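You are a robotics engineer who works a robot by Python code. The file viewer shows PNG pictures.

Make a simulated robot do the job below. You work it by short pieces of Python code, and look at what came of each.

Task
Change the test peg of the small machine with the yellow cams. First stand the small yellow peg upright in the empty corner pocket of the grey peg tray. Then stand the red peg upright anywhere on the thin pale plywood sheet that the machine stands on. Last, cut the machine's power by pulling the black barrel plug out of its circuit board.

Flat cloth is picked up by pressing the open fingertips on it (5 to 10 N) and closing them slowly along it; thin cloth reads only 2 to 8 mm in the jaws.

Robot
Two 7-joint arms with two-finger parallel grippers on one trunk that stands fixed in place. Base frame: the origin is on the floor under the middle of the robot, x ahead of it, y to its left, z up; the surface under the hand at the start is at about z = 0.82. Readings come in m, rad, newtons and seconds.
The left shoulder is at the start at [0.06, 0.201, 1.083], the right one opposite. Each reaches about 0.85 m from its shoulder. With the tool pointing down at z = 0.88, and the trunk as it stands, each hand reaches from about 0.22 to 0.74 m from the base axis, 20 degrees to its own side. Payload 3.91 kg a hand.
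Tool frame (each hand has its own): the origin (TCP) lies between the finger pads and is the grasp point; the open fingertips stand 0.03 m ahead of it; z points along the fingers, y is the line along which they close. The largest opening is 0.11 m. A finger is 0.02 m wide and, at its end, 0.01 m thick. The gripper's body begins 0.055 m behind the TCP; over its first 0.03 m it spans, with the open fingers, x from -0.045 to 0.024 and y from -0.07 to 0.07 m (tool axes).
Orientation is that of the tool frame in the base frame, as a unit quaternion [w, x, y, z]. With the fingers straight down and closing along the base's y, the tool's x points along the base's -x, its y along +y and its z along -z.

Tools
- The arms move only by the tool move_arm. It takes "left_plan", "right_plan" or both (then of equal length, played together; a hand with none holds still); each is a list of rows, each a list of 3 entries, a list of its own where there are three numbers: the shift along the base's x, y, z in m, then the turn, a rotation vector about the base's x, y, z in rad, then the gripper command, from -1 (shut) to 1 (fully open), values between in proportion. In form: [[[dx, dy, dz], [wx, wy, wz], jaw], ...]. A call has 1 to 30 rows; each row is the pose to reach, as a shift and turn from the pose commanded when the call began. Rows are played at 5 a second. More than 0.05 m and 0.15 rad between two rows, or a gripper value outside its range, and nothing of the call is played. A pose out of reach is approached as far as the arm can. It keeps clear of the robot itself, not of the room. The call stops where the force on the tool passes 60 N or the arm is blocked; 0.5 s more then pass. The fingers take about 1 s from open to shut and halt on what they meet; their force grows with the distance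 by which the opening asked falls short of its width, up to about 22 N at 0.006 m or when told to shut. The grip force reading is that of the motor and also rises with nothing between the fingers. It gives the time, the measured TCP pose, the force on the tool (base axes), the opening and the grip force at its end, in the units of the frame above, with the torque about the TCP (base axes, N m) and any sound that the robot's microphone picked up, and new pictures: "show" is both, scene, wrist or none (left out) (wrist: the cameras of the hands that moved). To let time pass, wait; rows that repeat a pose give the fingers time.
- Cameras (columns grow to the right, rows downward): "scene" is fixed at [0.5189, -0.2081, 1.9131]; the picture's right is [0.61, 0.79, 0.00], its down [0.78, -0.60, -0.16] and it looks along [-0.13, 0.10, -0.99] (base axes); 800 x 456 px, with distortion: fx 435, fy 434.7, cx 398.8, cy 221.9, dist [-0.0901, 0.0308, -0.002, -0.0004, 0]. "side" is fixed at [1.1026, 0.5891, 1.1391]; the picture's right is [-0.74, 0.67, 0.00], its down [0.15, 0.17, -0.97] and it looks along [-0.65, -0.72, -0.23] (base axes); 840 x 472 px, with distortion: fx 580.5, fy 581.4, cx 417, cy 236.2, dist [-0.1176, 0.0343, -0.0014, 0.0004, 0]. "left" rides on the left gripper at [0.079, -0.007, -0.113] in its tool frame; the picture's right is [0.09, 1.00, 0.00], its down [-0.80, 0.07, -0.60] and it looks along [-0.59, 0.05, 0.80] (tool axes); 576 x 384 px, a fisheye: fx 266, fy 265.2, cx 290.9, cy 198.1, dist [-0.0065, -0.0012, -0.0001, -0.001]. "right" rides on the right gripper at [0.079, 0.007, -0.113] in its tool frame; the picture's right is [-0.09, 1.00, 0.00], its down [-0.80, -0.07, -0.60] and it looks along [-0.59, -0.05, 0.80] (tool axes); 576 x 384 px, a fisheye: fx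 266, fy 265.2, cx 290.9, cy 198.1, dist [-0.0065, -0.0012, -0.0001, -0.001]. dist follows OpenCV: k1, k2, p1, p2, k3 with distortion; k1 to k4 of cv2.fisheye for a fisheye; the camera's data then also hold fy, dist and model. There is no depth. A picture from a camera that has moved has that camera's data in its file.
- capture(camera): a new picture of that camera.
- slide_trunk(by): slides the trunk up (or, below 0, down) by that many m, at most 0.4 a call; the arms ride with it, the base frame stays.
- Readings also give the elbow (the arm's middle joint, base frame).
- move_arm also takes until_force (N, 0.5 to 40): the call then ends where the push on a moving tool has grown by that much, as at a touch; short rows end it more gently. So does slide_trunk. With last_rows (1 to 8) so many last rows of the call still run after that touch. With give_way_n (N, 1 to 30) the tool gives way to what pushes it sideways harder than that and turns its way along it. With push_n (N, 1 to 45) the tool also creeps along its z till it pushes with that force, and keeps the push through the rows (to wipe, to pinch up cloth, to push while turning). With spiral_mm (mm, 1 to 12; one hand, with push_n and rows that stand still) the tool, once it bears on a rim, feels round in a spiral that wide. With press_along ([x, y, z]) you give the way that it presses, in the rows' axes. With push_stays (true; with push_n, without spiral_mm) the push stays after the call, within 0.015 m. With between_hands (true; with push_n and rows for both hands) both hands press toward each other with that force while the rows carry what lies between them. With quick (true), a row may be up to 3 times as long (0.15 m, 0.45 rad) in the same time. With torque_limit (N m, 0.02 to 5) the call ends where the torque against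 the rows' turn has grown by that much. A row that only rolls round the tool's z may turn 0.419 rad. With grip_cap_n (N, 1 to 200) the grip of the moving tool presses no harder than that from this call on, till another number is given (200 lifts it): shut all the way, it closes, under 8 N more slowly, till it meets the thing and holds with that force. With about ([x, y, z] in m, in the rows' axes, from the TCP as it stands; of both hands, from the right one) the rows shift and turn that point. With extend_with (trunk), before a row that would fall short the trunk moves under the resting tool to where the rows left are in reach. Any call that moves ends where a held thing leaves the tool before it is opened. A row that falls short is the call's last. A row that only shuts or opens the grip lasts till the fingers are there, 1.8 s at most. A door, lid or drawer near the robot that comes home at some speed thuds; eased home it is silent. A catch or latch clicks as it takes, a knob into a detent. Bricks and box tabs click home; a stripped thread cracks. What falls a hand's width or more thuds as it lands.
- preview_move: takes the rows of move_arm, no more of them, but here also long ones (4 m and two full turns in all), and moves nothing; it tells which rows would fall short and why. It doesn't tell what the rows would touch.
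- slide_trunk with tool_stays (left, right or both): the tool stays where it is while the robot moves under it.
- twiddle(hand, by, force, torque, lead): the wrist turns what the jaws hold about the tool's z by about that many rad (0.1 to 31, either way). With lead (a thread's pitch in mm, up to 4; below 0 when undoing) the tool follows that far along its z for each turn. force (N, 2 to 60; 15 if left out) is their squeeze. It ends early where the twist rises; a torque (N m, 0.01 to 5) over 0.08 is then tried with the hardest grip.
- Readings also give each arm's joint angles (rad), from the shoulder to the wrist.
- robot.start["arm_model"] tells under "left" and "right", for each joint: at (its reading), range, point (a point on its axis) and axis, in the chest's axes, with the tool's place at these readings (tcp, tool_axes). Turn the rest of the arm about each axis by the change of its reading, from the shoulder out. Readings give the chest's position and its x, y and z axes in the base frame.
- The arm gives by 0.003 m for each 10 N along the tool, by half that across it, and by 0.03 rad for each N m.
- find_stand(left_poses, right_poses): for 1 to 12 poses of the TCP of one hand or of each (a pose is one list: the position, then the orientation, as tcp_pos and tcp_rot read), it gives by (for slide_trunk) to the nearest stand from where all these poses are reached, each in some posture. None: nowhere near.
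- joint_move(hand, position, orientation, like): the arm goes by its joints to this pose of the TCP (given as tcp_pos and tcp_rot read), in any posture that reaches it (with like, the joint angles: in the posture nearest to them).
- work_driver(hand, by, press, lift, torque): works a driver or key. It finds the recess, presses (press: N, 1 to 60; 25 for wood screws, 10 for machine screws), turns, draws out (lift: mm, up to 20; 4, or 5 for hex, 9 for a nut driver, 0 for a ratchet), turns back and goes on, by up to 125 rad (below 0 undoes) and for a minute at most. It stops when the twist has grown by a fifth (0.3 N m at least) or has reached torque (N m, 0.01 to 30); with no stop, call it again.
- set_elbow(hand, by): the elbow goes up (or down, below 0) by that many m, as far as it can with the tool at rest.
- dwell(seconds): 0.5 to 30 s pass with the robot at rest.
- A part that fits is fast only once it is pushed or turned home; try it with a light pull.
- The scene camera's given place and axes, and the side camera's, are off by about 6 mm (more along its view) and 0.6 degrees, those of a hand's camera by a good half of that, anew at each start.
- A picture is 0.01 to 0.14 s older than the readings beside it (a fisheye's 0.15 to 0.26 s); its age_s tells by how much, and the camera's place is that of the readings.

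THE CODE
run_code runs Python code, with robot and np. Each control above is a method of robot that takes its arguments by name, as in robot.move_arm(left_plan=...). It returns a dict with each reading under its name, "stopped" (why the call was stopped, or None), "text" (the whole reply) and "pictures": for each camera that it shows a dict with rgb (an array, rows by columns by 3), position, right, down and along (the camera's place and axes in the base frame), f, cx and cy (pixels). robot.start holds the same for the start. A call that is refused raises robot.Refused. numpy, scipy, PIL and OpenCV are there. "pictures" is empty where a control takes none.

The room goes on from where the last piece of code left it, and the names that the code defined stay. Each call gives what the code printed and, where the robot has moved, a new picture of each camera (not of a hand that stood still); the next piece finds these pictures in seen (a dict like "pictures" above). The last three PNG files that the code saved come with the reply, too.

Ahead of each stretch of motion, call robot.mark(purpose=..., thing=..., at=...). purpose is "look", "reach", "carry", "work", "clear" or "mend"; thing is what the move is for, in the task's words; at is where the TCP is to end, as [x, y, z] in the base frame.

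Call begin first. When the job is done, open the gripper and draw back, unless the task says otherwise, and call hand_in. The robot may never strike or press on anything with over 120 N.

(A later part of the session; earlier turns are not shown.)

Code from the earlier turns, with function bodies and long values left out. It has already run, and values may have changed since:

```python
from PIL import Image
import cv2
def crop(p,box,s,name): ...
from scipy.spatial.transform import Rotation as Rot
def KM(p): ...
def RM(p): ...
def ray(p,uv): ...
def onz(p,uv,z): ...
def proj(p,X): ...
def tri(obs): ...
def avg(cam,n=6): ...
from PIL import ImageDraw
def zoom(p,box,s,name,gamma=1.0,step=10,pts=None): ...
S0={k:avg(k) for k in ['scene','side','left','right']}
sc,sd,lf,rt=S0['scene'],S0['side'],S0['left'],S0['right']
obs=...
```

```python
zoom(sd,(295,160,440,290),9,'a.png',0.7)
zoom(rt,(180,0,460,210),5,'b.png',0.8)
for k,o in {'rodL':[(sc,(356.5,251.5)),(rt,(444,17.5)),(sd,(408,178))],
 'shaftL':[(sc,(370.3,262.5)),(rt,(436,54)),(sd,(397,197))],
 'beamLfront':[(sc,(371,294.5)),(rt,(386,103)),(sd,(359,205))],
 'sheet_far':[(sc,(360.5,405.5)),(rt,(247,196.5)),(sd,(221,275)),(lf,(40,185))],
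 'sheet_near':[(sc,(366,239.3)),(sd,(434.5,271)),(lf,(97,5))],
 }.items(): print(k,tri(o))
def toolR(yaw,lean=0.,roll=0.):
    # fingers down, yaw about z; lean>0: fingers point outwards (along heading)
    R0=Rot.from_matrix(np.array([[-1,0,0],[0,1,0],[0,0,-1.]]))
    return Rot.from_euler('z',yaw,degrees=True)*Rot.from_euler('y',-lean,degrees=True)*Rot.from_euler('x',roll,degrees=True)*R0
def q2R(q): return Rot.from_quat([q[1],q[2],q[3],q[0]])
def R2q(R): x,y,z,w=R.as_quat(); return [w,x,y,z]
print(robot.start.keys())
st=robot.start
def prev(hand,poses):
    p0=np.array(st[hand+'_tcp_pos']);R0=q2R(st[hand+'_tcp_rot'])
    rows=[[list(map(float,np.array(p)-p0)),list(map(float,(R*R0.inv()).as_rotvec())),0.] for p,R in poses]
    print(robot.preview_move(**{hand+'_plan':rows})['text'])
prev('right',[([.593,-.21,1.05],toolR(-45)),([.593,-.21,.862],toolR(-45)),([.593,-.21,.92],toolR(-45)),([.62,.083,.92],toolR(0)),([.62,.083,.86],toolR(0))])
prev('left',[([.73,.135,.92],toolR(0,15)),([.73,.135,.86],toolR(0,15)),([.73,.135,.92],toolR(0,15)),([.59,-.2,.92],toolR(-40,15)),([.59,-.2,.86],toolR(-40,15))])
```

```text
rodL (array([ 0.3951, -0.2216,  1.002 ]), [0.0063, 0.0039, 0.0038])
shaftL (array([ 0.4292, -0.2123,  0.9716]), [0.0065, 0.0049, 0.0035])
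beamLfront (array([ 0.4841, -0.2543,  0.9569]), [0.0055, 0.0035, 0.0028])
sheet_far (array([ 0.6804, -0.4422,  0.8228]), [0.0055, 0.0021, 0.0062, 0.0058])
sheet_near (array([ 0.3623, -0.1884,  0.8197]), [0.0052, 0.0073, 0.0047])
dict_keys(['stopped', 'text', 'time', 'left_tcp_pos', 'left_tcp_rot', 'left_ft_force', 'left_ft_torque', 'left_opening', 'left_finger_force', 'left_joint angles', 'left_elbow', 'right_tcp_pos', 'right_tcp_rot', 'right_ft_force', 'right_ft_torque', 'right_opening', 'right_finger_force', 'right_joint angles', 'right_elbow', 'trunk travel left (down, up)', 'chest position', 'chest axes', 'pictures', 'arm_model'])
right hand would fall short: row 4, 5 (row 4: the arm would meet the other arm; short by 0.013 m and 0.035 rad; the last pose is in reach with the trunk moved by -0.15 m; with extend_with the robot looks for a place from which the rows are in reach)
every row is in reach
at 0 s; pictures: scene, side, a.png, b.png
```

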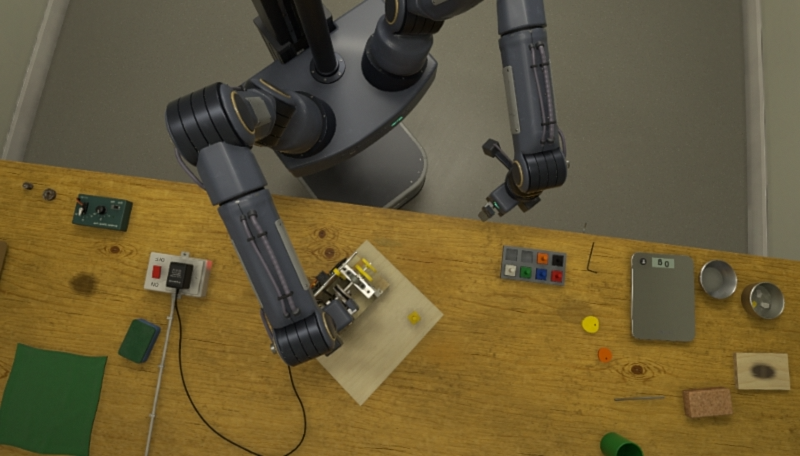

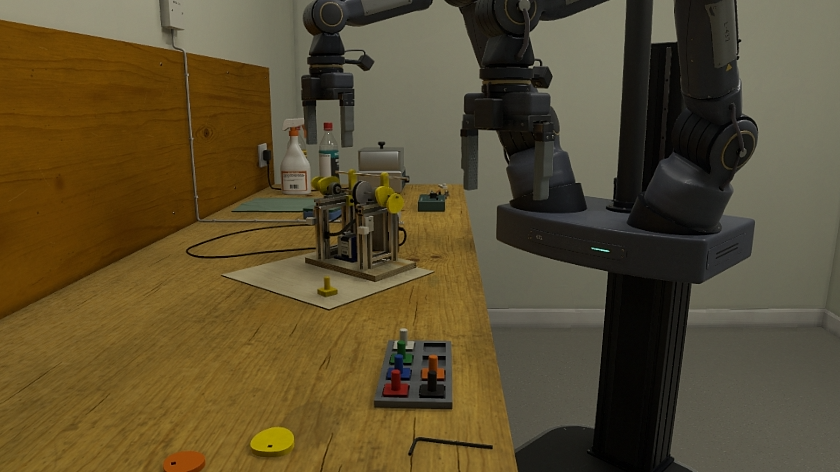

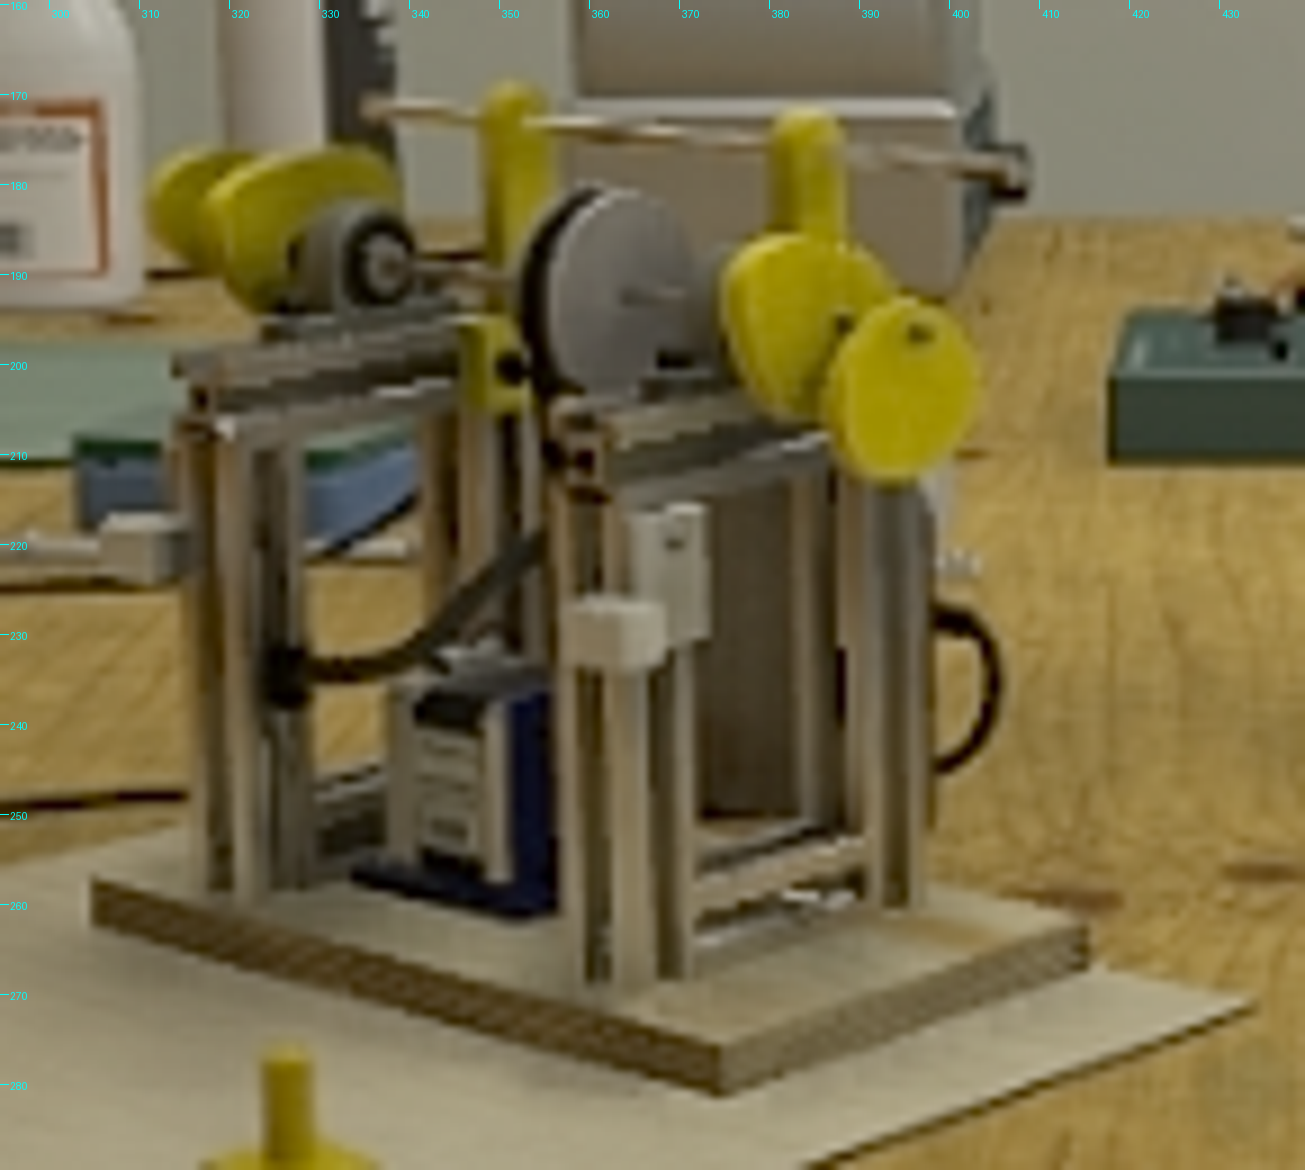

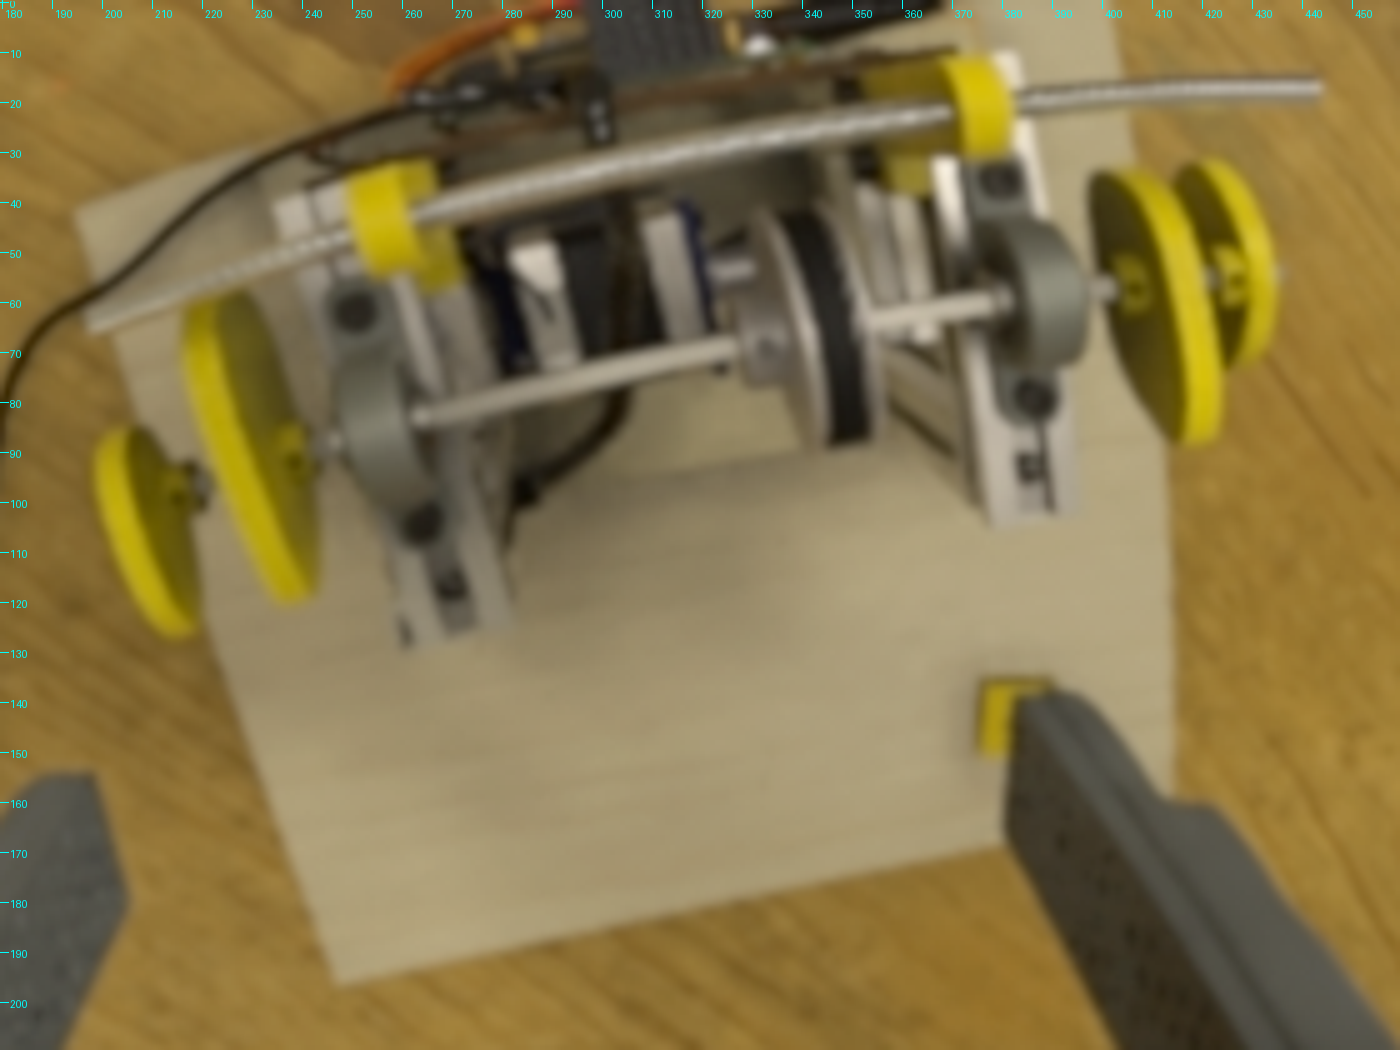

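```python
wb,r=tri([(sc,(379.5,290.5)),(sd,(363,226.5)),(lf,(37.5,113))]);print(wb,r)
print('left view',[onz(lf,uv,wb[2]) for uv in [(34,119.5),(41,116.5),(39,107.5)]])
print('scene view',[onz(sc,uv,wb[2]) for uv in [(377,297),(382.5,291.5)]])
for yaw,lean in [(-45,0),(-45,6),(-60,8),(-70,10),(-70,14)]:
    print(yaw,lean)
    prev('left',[([.595,-.21,.95],toolR(yaw,lean)),([.595,-.21,.862],toolR(yaw,lean)),([.595,-.21,.92],toolR(yaw,lean)),([.62,.083,.92],toolR(yaw+47,lean)),([.62,.083,.86],toolR(yaw+47,lean)),([.62,.083,.91],toolR(yaw+47,lean)),([.727,.137,.91],toolR(0,lean)),([.727,.137,.86],toolR(0,lean))])
zoom(sd,(440,0,600,210),6,'a.png',0.6)
zoom(sd,(280,0,400,160),7,'b.png',0.6)
```

```text
[ 0.4908 -0.2373  0.9195] [0.0036, 0.0041, 0.0045]
left view [array([ 0.5035, -0.2492,  0.9195]), array([ 0.5009, -0.23  ,  0.9195]), array([ 0.488 , -0.2299,  0.9195])]
scene view [array([ 0.4978, -0.2539,  0.9195]), array([ 0.4955, -0.2366,  0.9195])]
-45 0
left hand would fall short: row 1, 2, 3, 7, 8 (row 1: joint 4 at its end (1 is at the shoulder); short by 0.037 m and 0.087 rad; no clear posture reaches the last pose from here; it does with the tool turned by [0.0, -0.524, 0.0] rad about the base axes; with extend_with the robot looks for a place from which the rows are in reach)
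-45 6
left hand would fall short: row 1 (row 1: joint 4 at its end (1 is at the shoulder); short by 0.008 m and 0.017 rad; another posture of the arm reaches the last pose; with extend_with the robot looks for a place from which the rows are in reach)
-60 8
every row is in reach
-70 10
every row is in reach
-70 14
every row is in reach
at 0 s; pictures: scene, side, a.png, b.png
```

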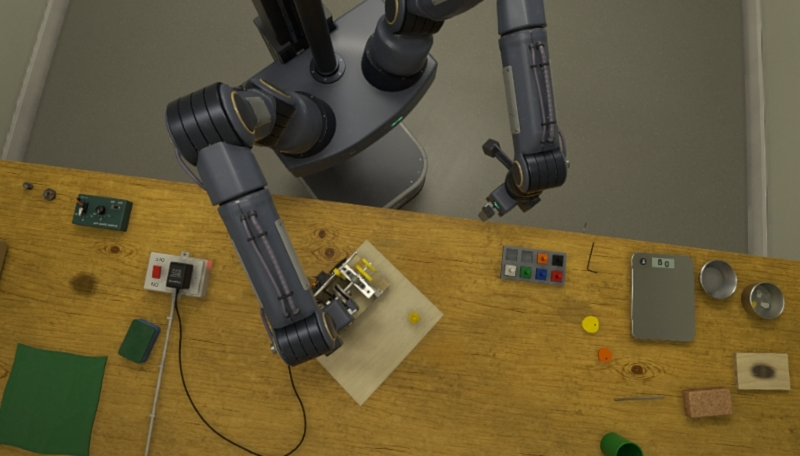

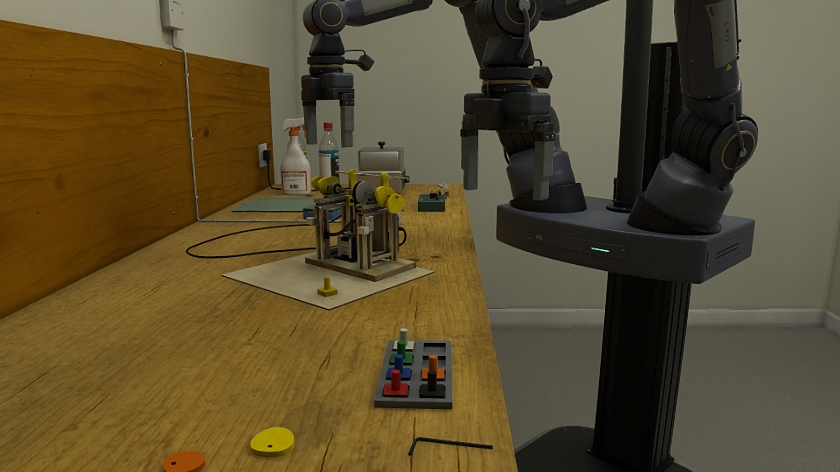

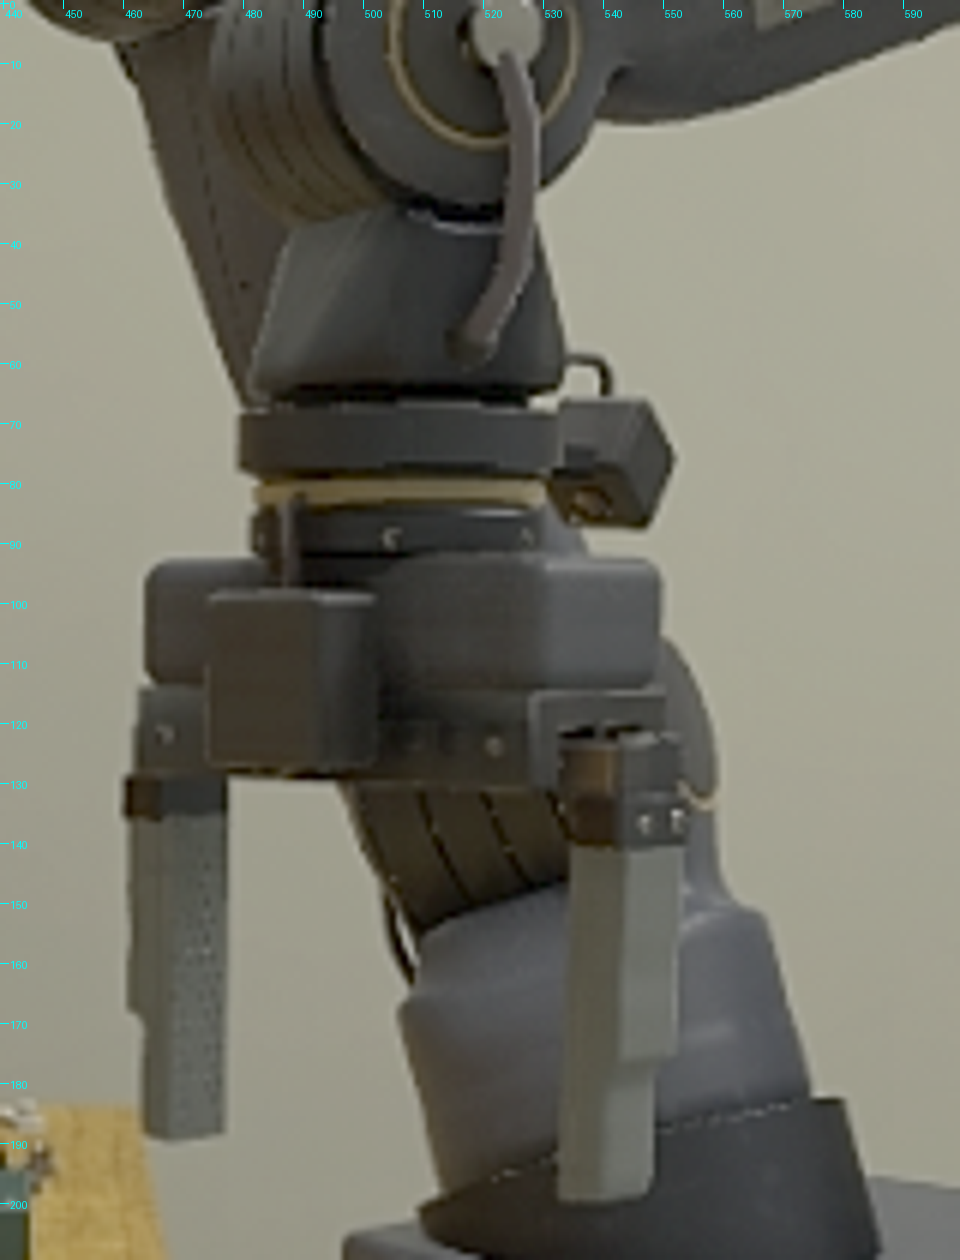

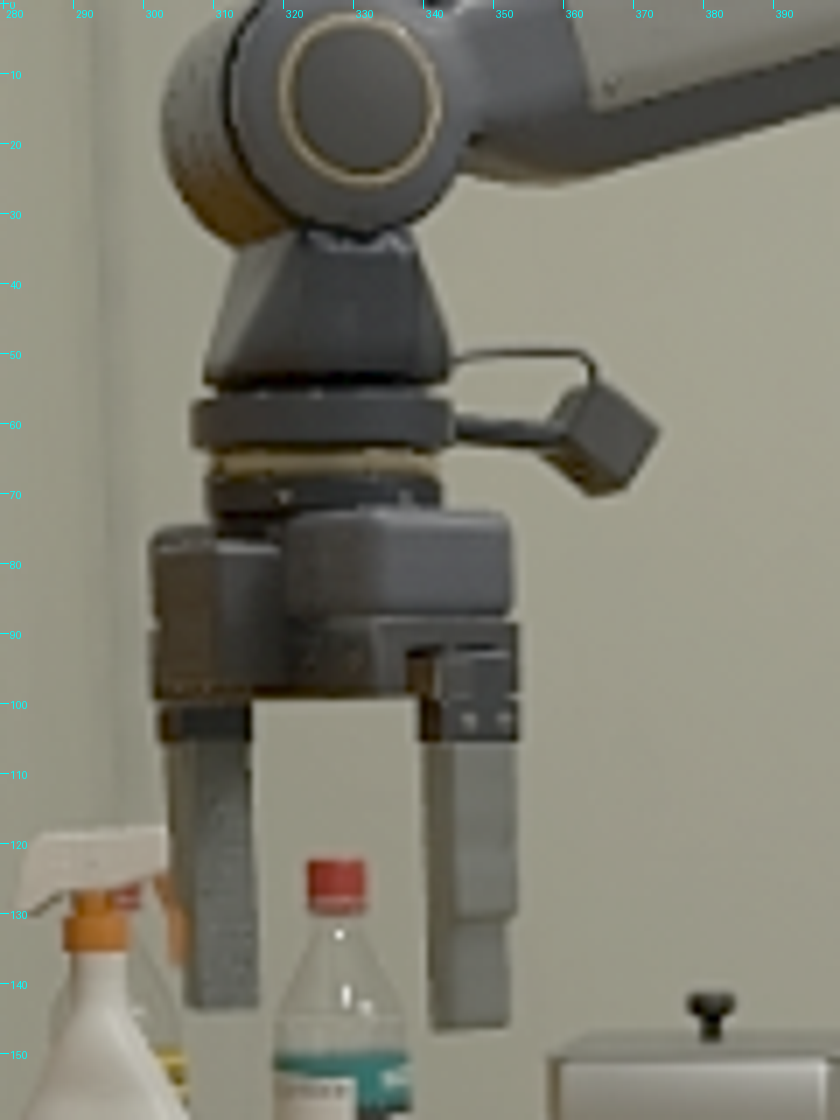

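```python
from scipy.spatial.transform import Slerp
from scipy.interpolate import PchipInterpolator
CMD={h:[np.array(st[h+'_tcp_pos'],float),q2R(st[h+'_tcp_rot']),1.0] for h in ['left','right']}
def jaw(w): return float(np.clip(2*w/0.11-1,-1,1))
def mkrows(hand,wps,j=None,v=0.035,w=0.11,n=None,nmin=3,jspan=(0,1)):
    p0,R0,j0=CMD[hand]
    if j is None: j=j0
    Ps=np.array([p0]+[np.array(p,float) for p,R in wps]); Rs=[R0]+[R for p,R in wps]
    c=[0]
    for i in range(1,len(Ps)): c.append(c[-1]+max(np.linalg.norm(Ps[i]-Ps[i-1])/v,(Rs[i]*Rs[i-1].inv()).magnitude()/w,1e-3))
    c=np.array(c)
    if n is None: n=int(min(30,max(nmin,np.ceil(c[-1]*1.25))))
    t=np.linspace(0,1,401); vel=np.minimum(1,np.minimum(t,1-t)/0.2); s=np.concatenate([[0],np.cumsum((vel[1:]+vel[:-1])/2)]); s/=s[-1]
    u=np.interp(np.arange(1,n+1)/n,t,s)
    f=PchipInterpolator(c,Ps); sl=Slerp(c,Rot.concatenate(Rs))
    rows=[]
    for k,a in enumerate(u):
        x=min(a*c[-1],c[-1]); b=np.clip(((k+1)/n-jspan[0])/(jspan[1]-jspan[0]),0,1)
        rows.append([[float(z) for z in f(x)-p0],[float(z) for z in (sl(x)*R0.inv()).as_rotvec()],float(j0+(j-j0)*b)])
    return rows
def play(plans,**kw):
    global st
    r=robot.move_arm(**{h+'_plan':rows for h,rows in plans.items()},**kw); st=r
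    for h,rows in plans.items():
        p0,R0,_=CMD[h]
        if r['stopped']: CMD[h]=[np.array(r[h+'_tcp_pos'],float),q2R(r[h+'_tcp_rot']),rows[-1][2]]
        else: CMD[h]=[p0+np.array(rows[-1][0]),Rot.from_rotvec(rows[-1][1])*R0,rows[-1][2]]
        print(h,'cmd',CMD[h][0],'rot err',(q2R(r[h+'_tcp_rot'])*CMD[h][1].inv()).as_rotvec())
    print(r['text']); return r
def go(hand,wps,j=None,v=0.035,w=0.11,n=None,nmin=3,jspan=(0,1),**kw):
    return play({hand:mkrows(hand,wps,j,v,w,n,nmin,jspan)},**kw)
def tcp_for(pt,R,off=0.022): return np.array(pt,float)-R.apply([0,0,off])
RY=toolR(-68,10)
pre=tcp_for([0.595,-0.21,0.885],RY)
robot.mark(purpose='reach',thing='small yellow peg',at=[float(x) for x in tcp_for([0.595,-0.21,0.843],RY)])
r=go('left',[(pre,RY)],j=jaw(0.04),jspan=(0,0.7))
```

```text
left cmd [ 0.5936 -0.2065  0.9067] rot err [-0.0045  0.0008 -0.0056]
time: 3.5
left_tcp_pos: [0.593, -0.2079, 0.9051]
left_tcp_rot: [0.073, 0.559, 0.824, -0.051]
left_ft_force: [-0.3, 0.1, -0.2]
left_ft_torque: [0.01, -0.03, -0.01]
left_opening: 0.0401
left_finger_force: 0.1
left_joint angles: [-0.567, 1.555, 0.22, 0.382, -0.429, 1.278, -0.487]
left_elbow: [0.3465, 0.0343, 1.1522]
right_tcp_pos: [0.4887, -0.3457, 1.0898]
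right_tcp_rot: [-0.001, 0.0, 1.0, 0.001]
right_ft_force: [0.3, 0.6, 0.8]
right_ft_torque: [0.04, 0.02, -0.02]
right_opening: 0.1102
right_finger_force: 0.1
right_joint angles: [-0.304, 0.438, -0.649, 1.403, -0.079, 1.279, -0.267]
right_elbow: [0.1973, -0.2665, 1.3849]
left joints allow a turn about the tool's z of: [2.443, -3.491]
trunk travel left (down, up): [-0.527, 0.063]
chest position: [0.0017, -0.0015, 1.0836]
chest axes: [[1.0, 0.0, -0.0024], [0.0, 1.0, 0.0012], [0.0024, -0.0012, 1.0]]
at 3 s; pictures: scene, left, side
```

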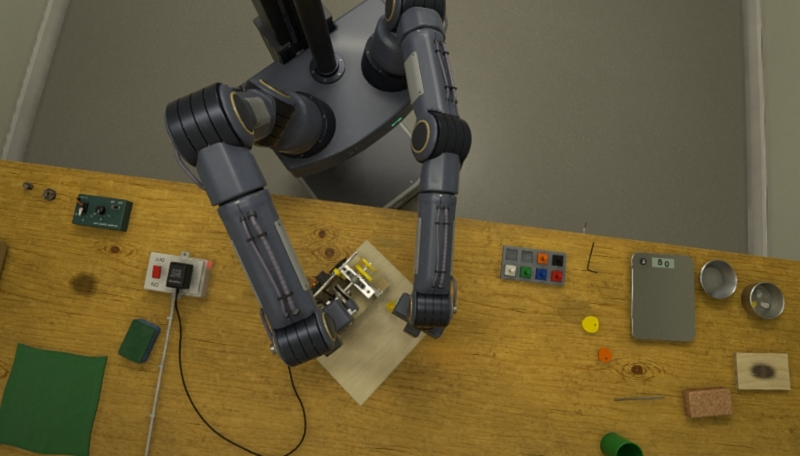

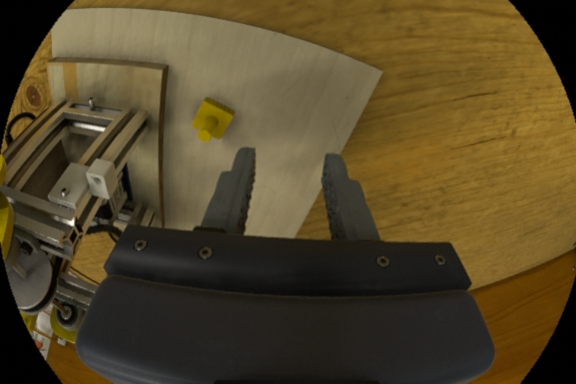

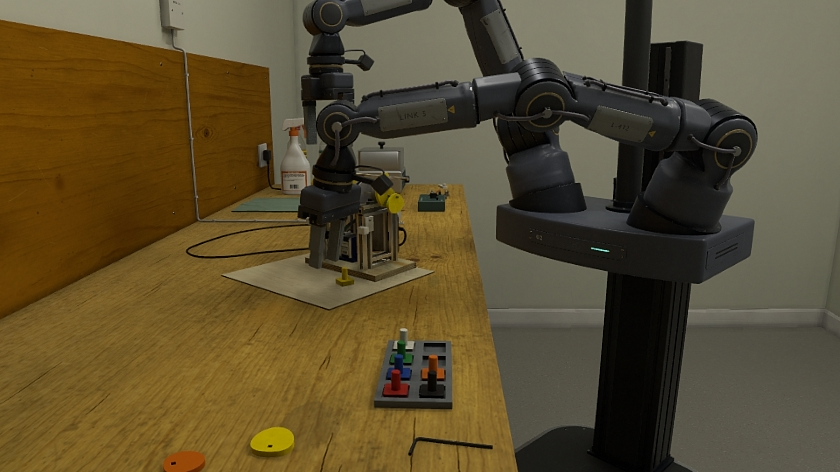

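```python
S1={k:avg(k) for k in ['scene','side','left','right']}
zoom(S1['left'],(180,85,250,150),16,'a.png',0.8)
zoom(S1['side'],(290,170,420,300),8,'b.png',0.7)
zoom(S1['left'],(0,40,260,300),4.5,'c.png',0.7)
```

```text
at 3 s; pictures: a.png, b.png, c.png
```

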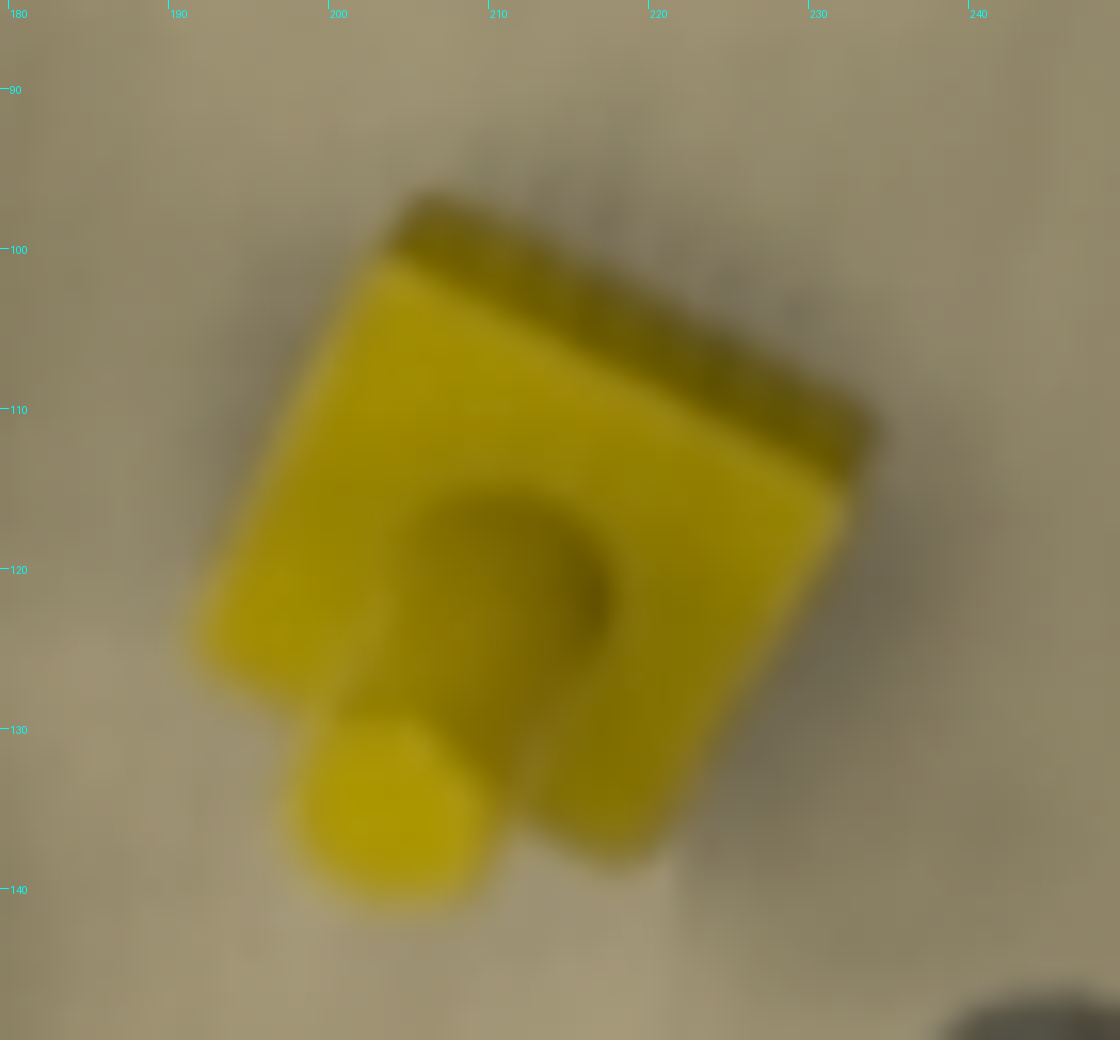

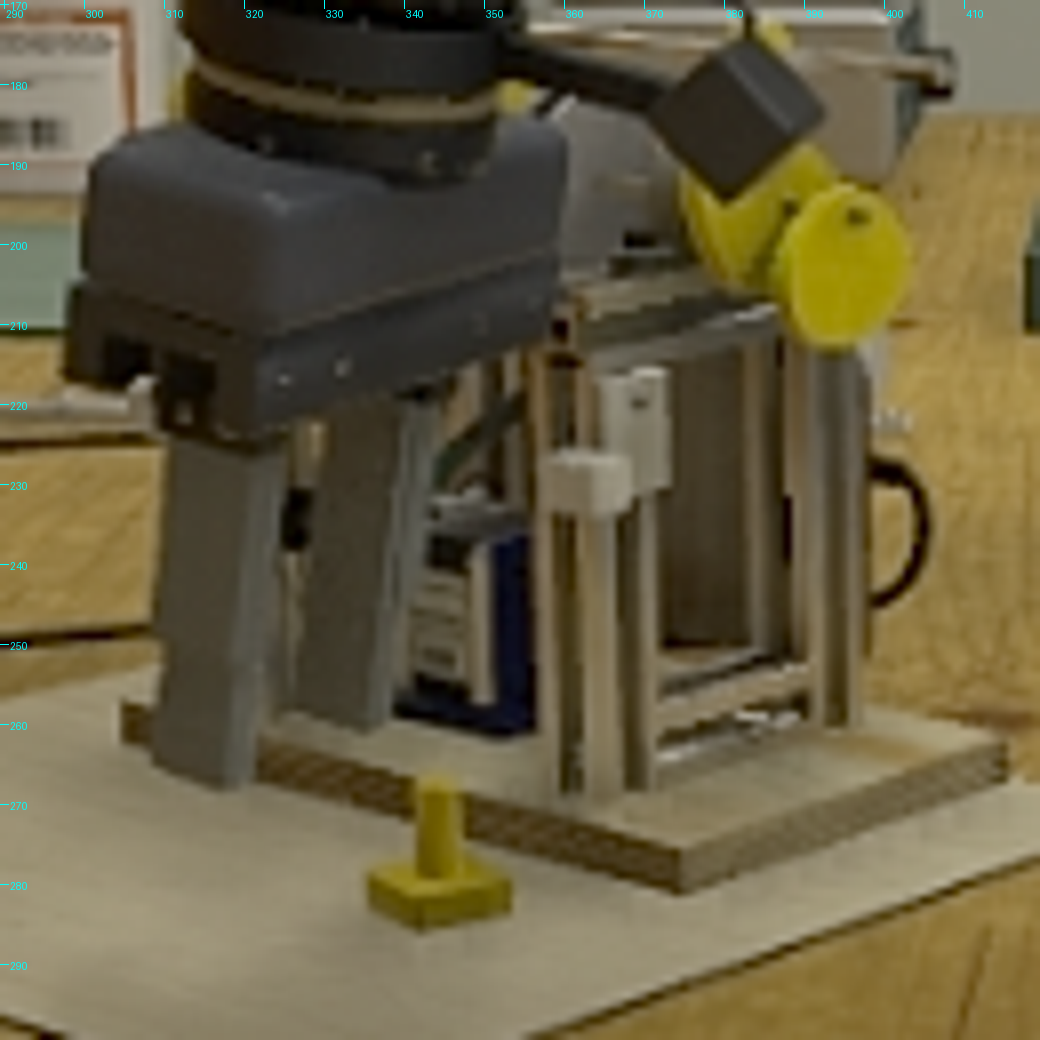

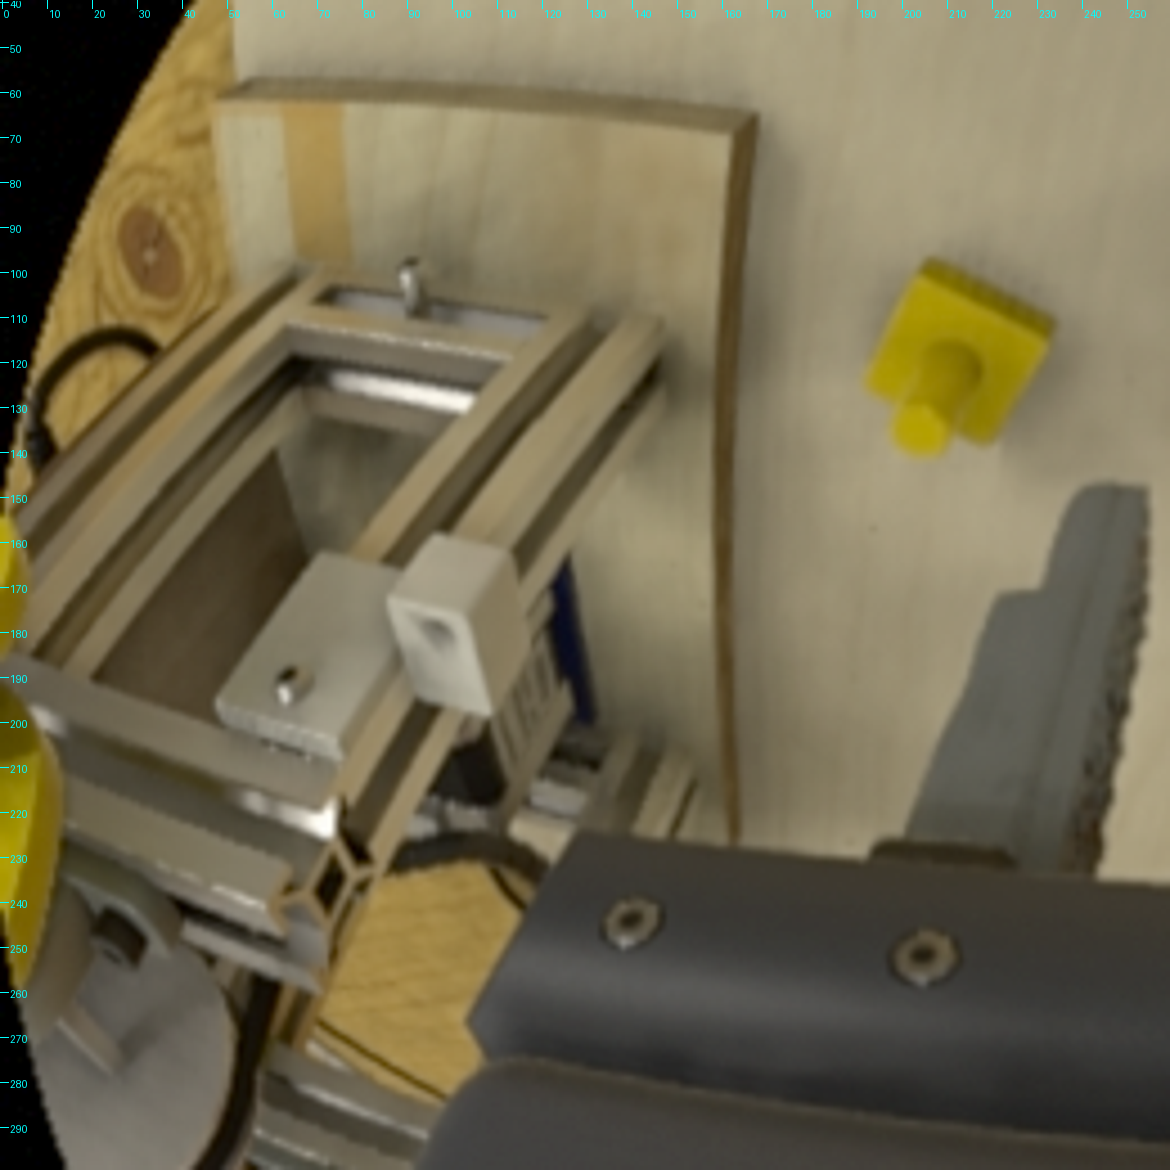

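```python
l1=S1['left']
print('ytop',tri([(l1,(204.3,135.3)),(S1['side'],(344.3,266.8))]),onz(l1,(204.3,135.3),0.852))
C=[onz(l1,uv,0.830) for uv in [(203.2,100.4),(233.3,115.5),(219.3,140),(190.8,125.7)]]
print(np.array(C),np.mean(C,0))
for i in range(4):
    d=C[(i+1)%4]-C[i]; print(np.linalg.norm(d),np.degrees(np.arctan2(d[1],d[0])))
for k,o in {'blk_front_left':[(l1,(100,175)),(sd,(362.5,227.5))],'blk_front_right':[(l1,(107,198.5)),(sd,(357.7,226.5))],
 'beam_fl':[(l1,(62,232)),(sd,(361.8,205.5))],'beam_fr':[(l1,(70,259)),(sd,(355.5,204))],
 'base_c':[(l1,(162.5,69)),(sd,(374.5,275.5)),(lf,(87.5,90.5))],
 'base_cb':[(l1,(168.5,65)),(sd,(374.8,281)),(lf,(91,89))],
 'sheetc':[(l1,(382.5,73)),(sd,(328.6,308.6)),(lf,(136.6,168.6))],
 'sheetc2':[(l1,(382.5,73)),(lf,(136.6,168.6))]}.items(): print(k,tri(o))
zoom(S1['scene'],(340,260,440,340),12,'a.png',0.8)
Rm=q2R(st['left_tcp_rot']);pm=np.array(st['left_tcp_pos'])
pts=proj(l1,[pm+Rm.apply([x,y,z]) for x in(-.01,.01) for y in (-.03,-.02,.02,.03) for z in (.03,)])
zoom(l1,(190,130,400,270),6,'b.png',0.7,pts=pts)
zoom(S1['right'],(280,40,480,200),6,'c.png',0.7)
```

```text
ytop (array([ 0.5378, -0.2288,  0.8557]), [0.0024, 0.0024]) [ 0.539  -0.2338  0.852 ]
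[[ 0.5277 -0.2204  0.83  ]
 [ 0.5531 -0.2235  0.83  ]
 [ 0.5501 -0.2497  0.83  ]
 [ 0.5243 -0.2461  0.83  ]] [ 0.5388 -0.2349  0.83  ]
0.025587307560236996 -6.946412224206854
0.026381102312914746 -96.60735848956743
0.026090618824622002 172.03713816147527
0.02592007766485487 82.29516425374382
blk_front_left (array([ 0.4952, -0.2274,  0.92  ]), [0.0008, 0.0008])
blk_front_right (array([ 0.499 , -0.2396,  0.9217]), [0.003, 0.003])
beam_fl (array([ 0.4957, -0.2252,  0.9595]), [0.0006, 0.0006])
beam_fr (array([ 0.4943, -0.2477,  0.9604]), [0.0011, 0.0011])
base_c (array([ 0.4929, -0.2016,  0.8375]), [0.0014, 0.0035, 0.0023])
base_cb (array([ 0.4931, -0.2019,  0.8275]), [0.0016, 0.0043, 0.0028])
sheetc (array([ 0.6321, -0.142 ,  0.8257]), [0.0017, 0.0042, 0.0031])
sheetc2 (array([ 0.6332, -0.1432,  0.8273]), [0.0012, 0.0012])
at 3 s; pictures: a.png, b.png, c.png
```

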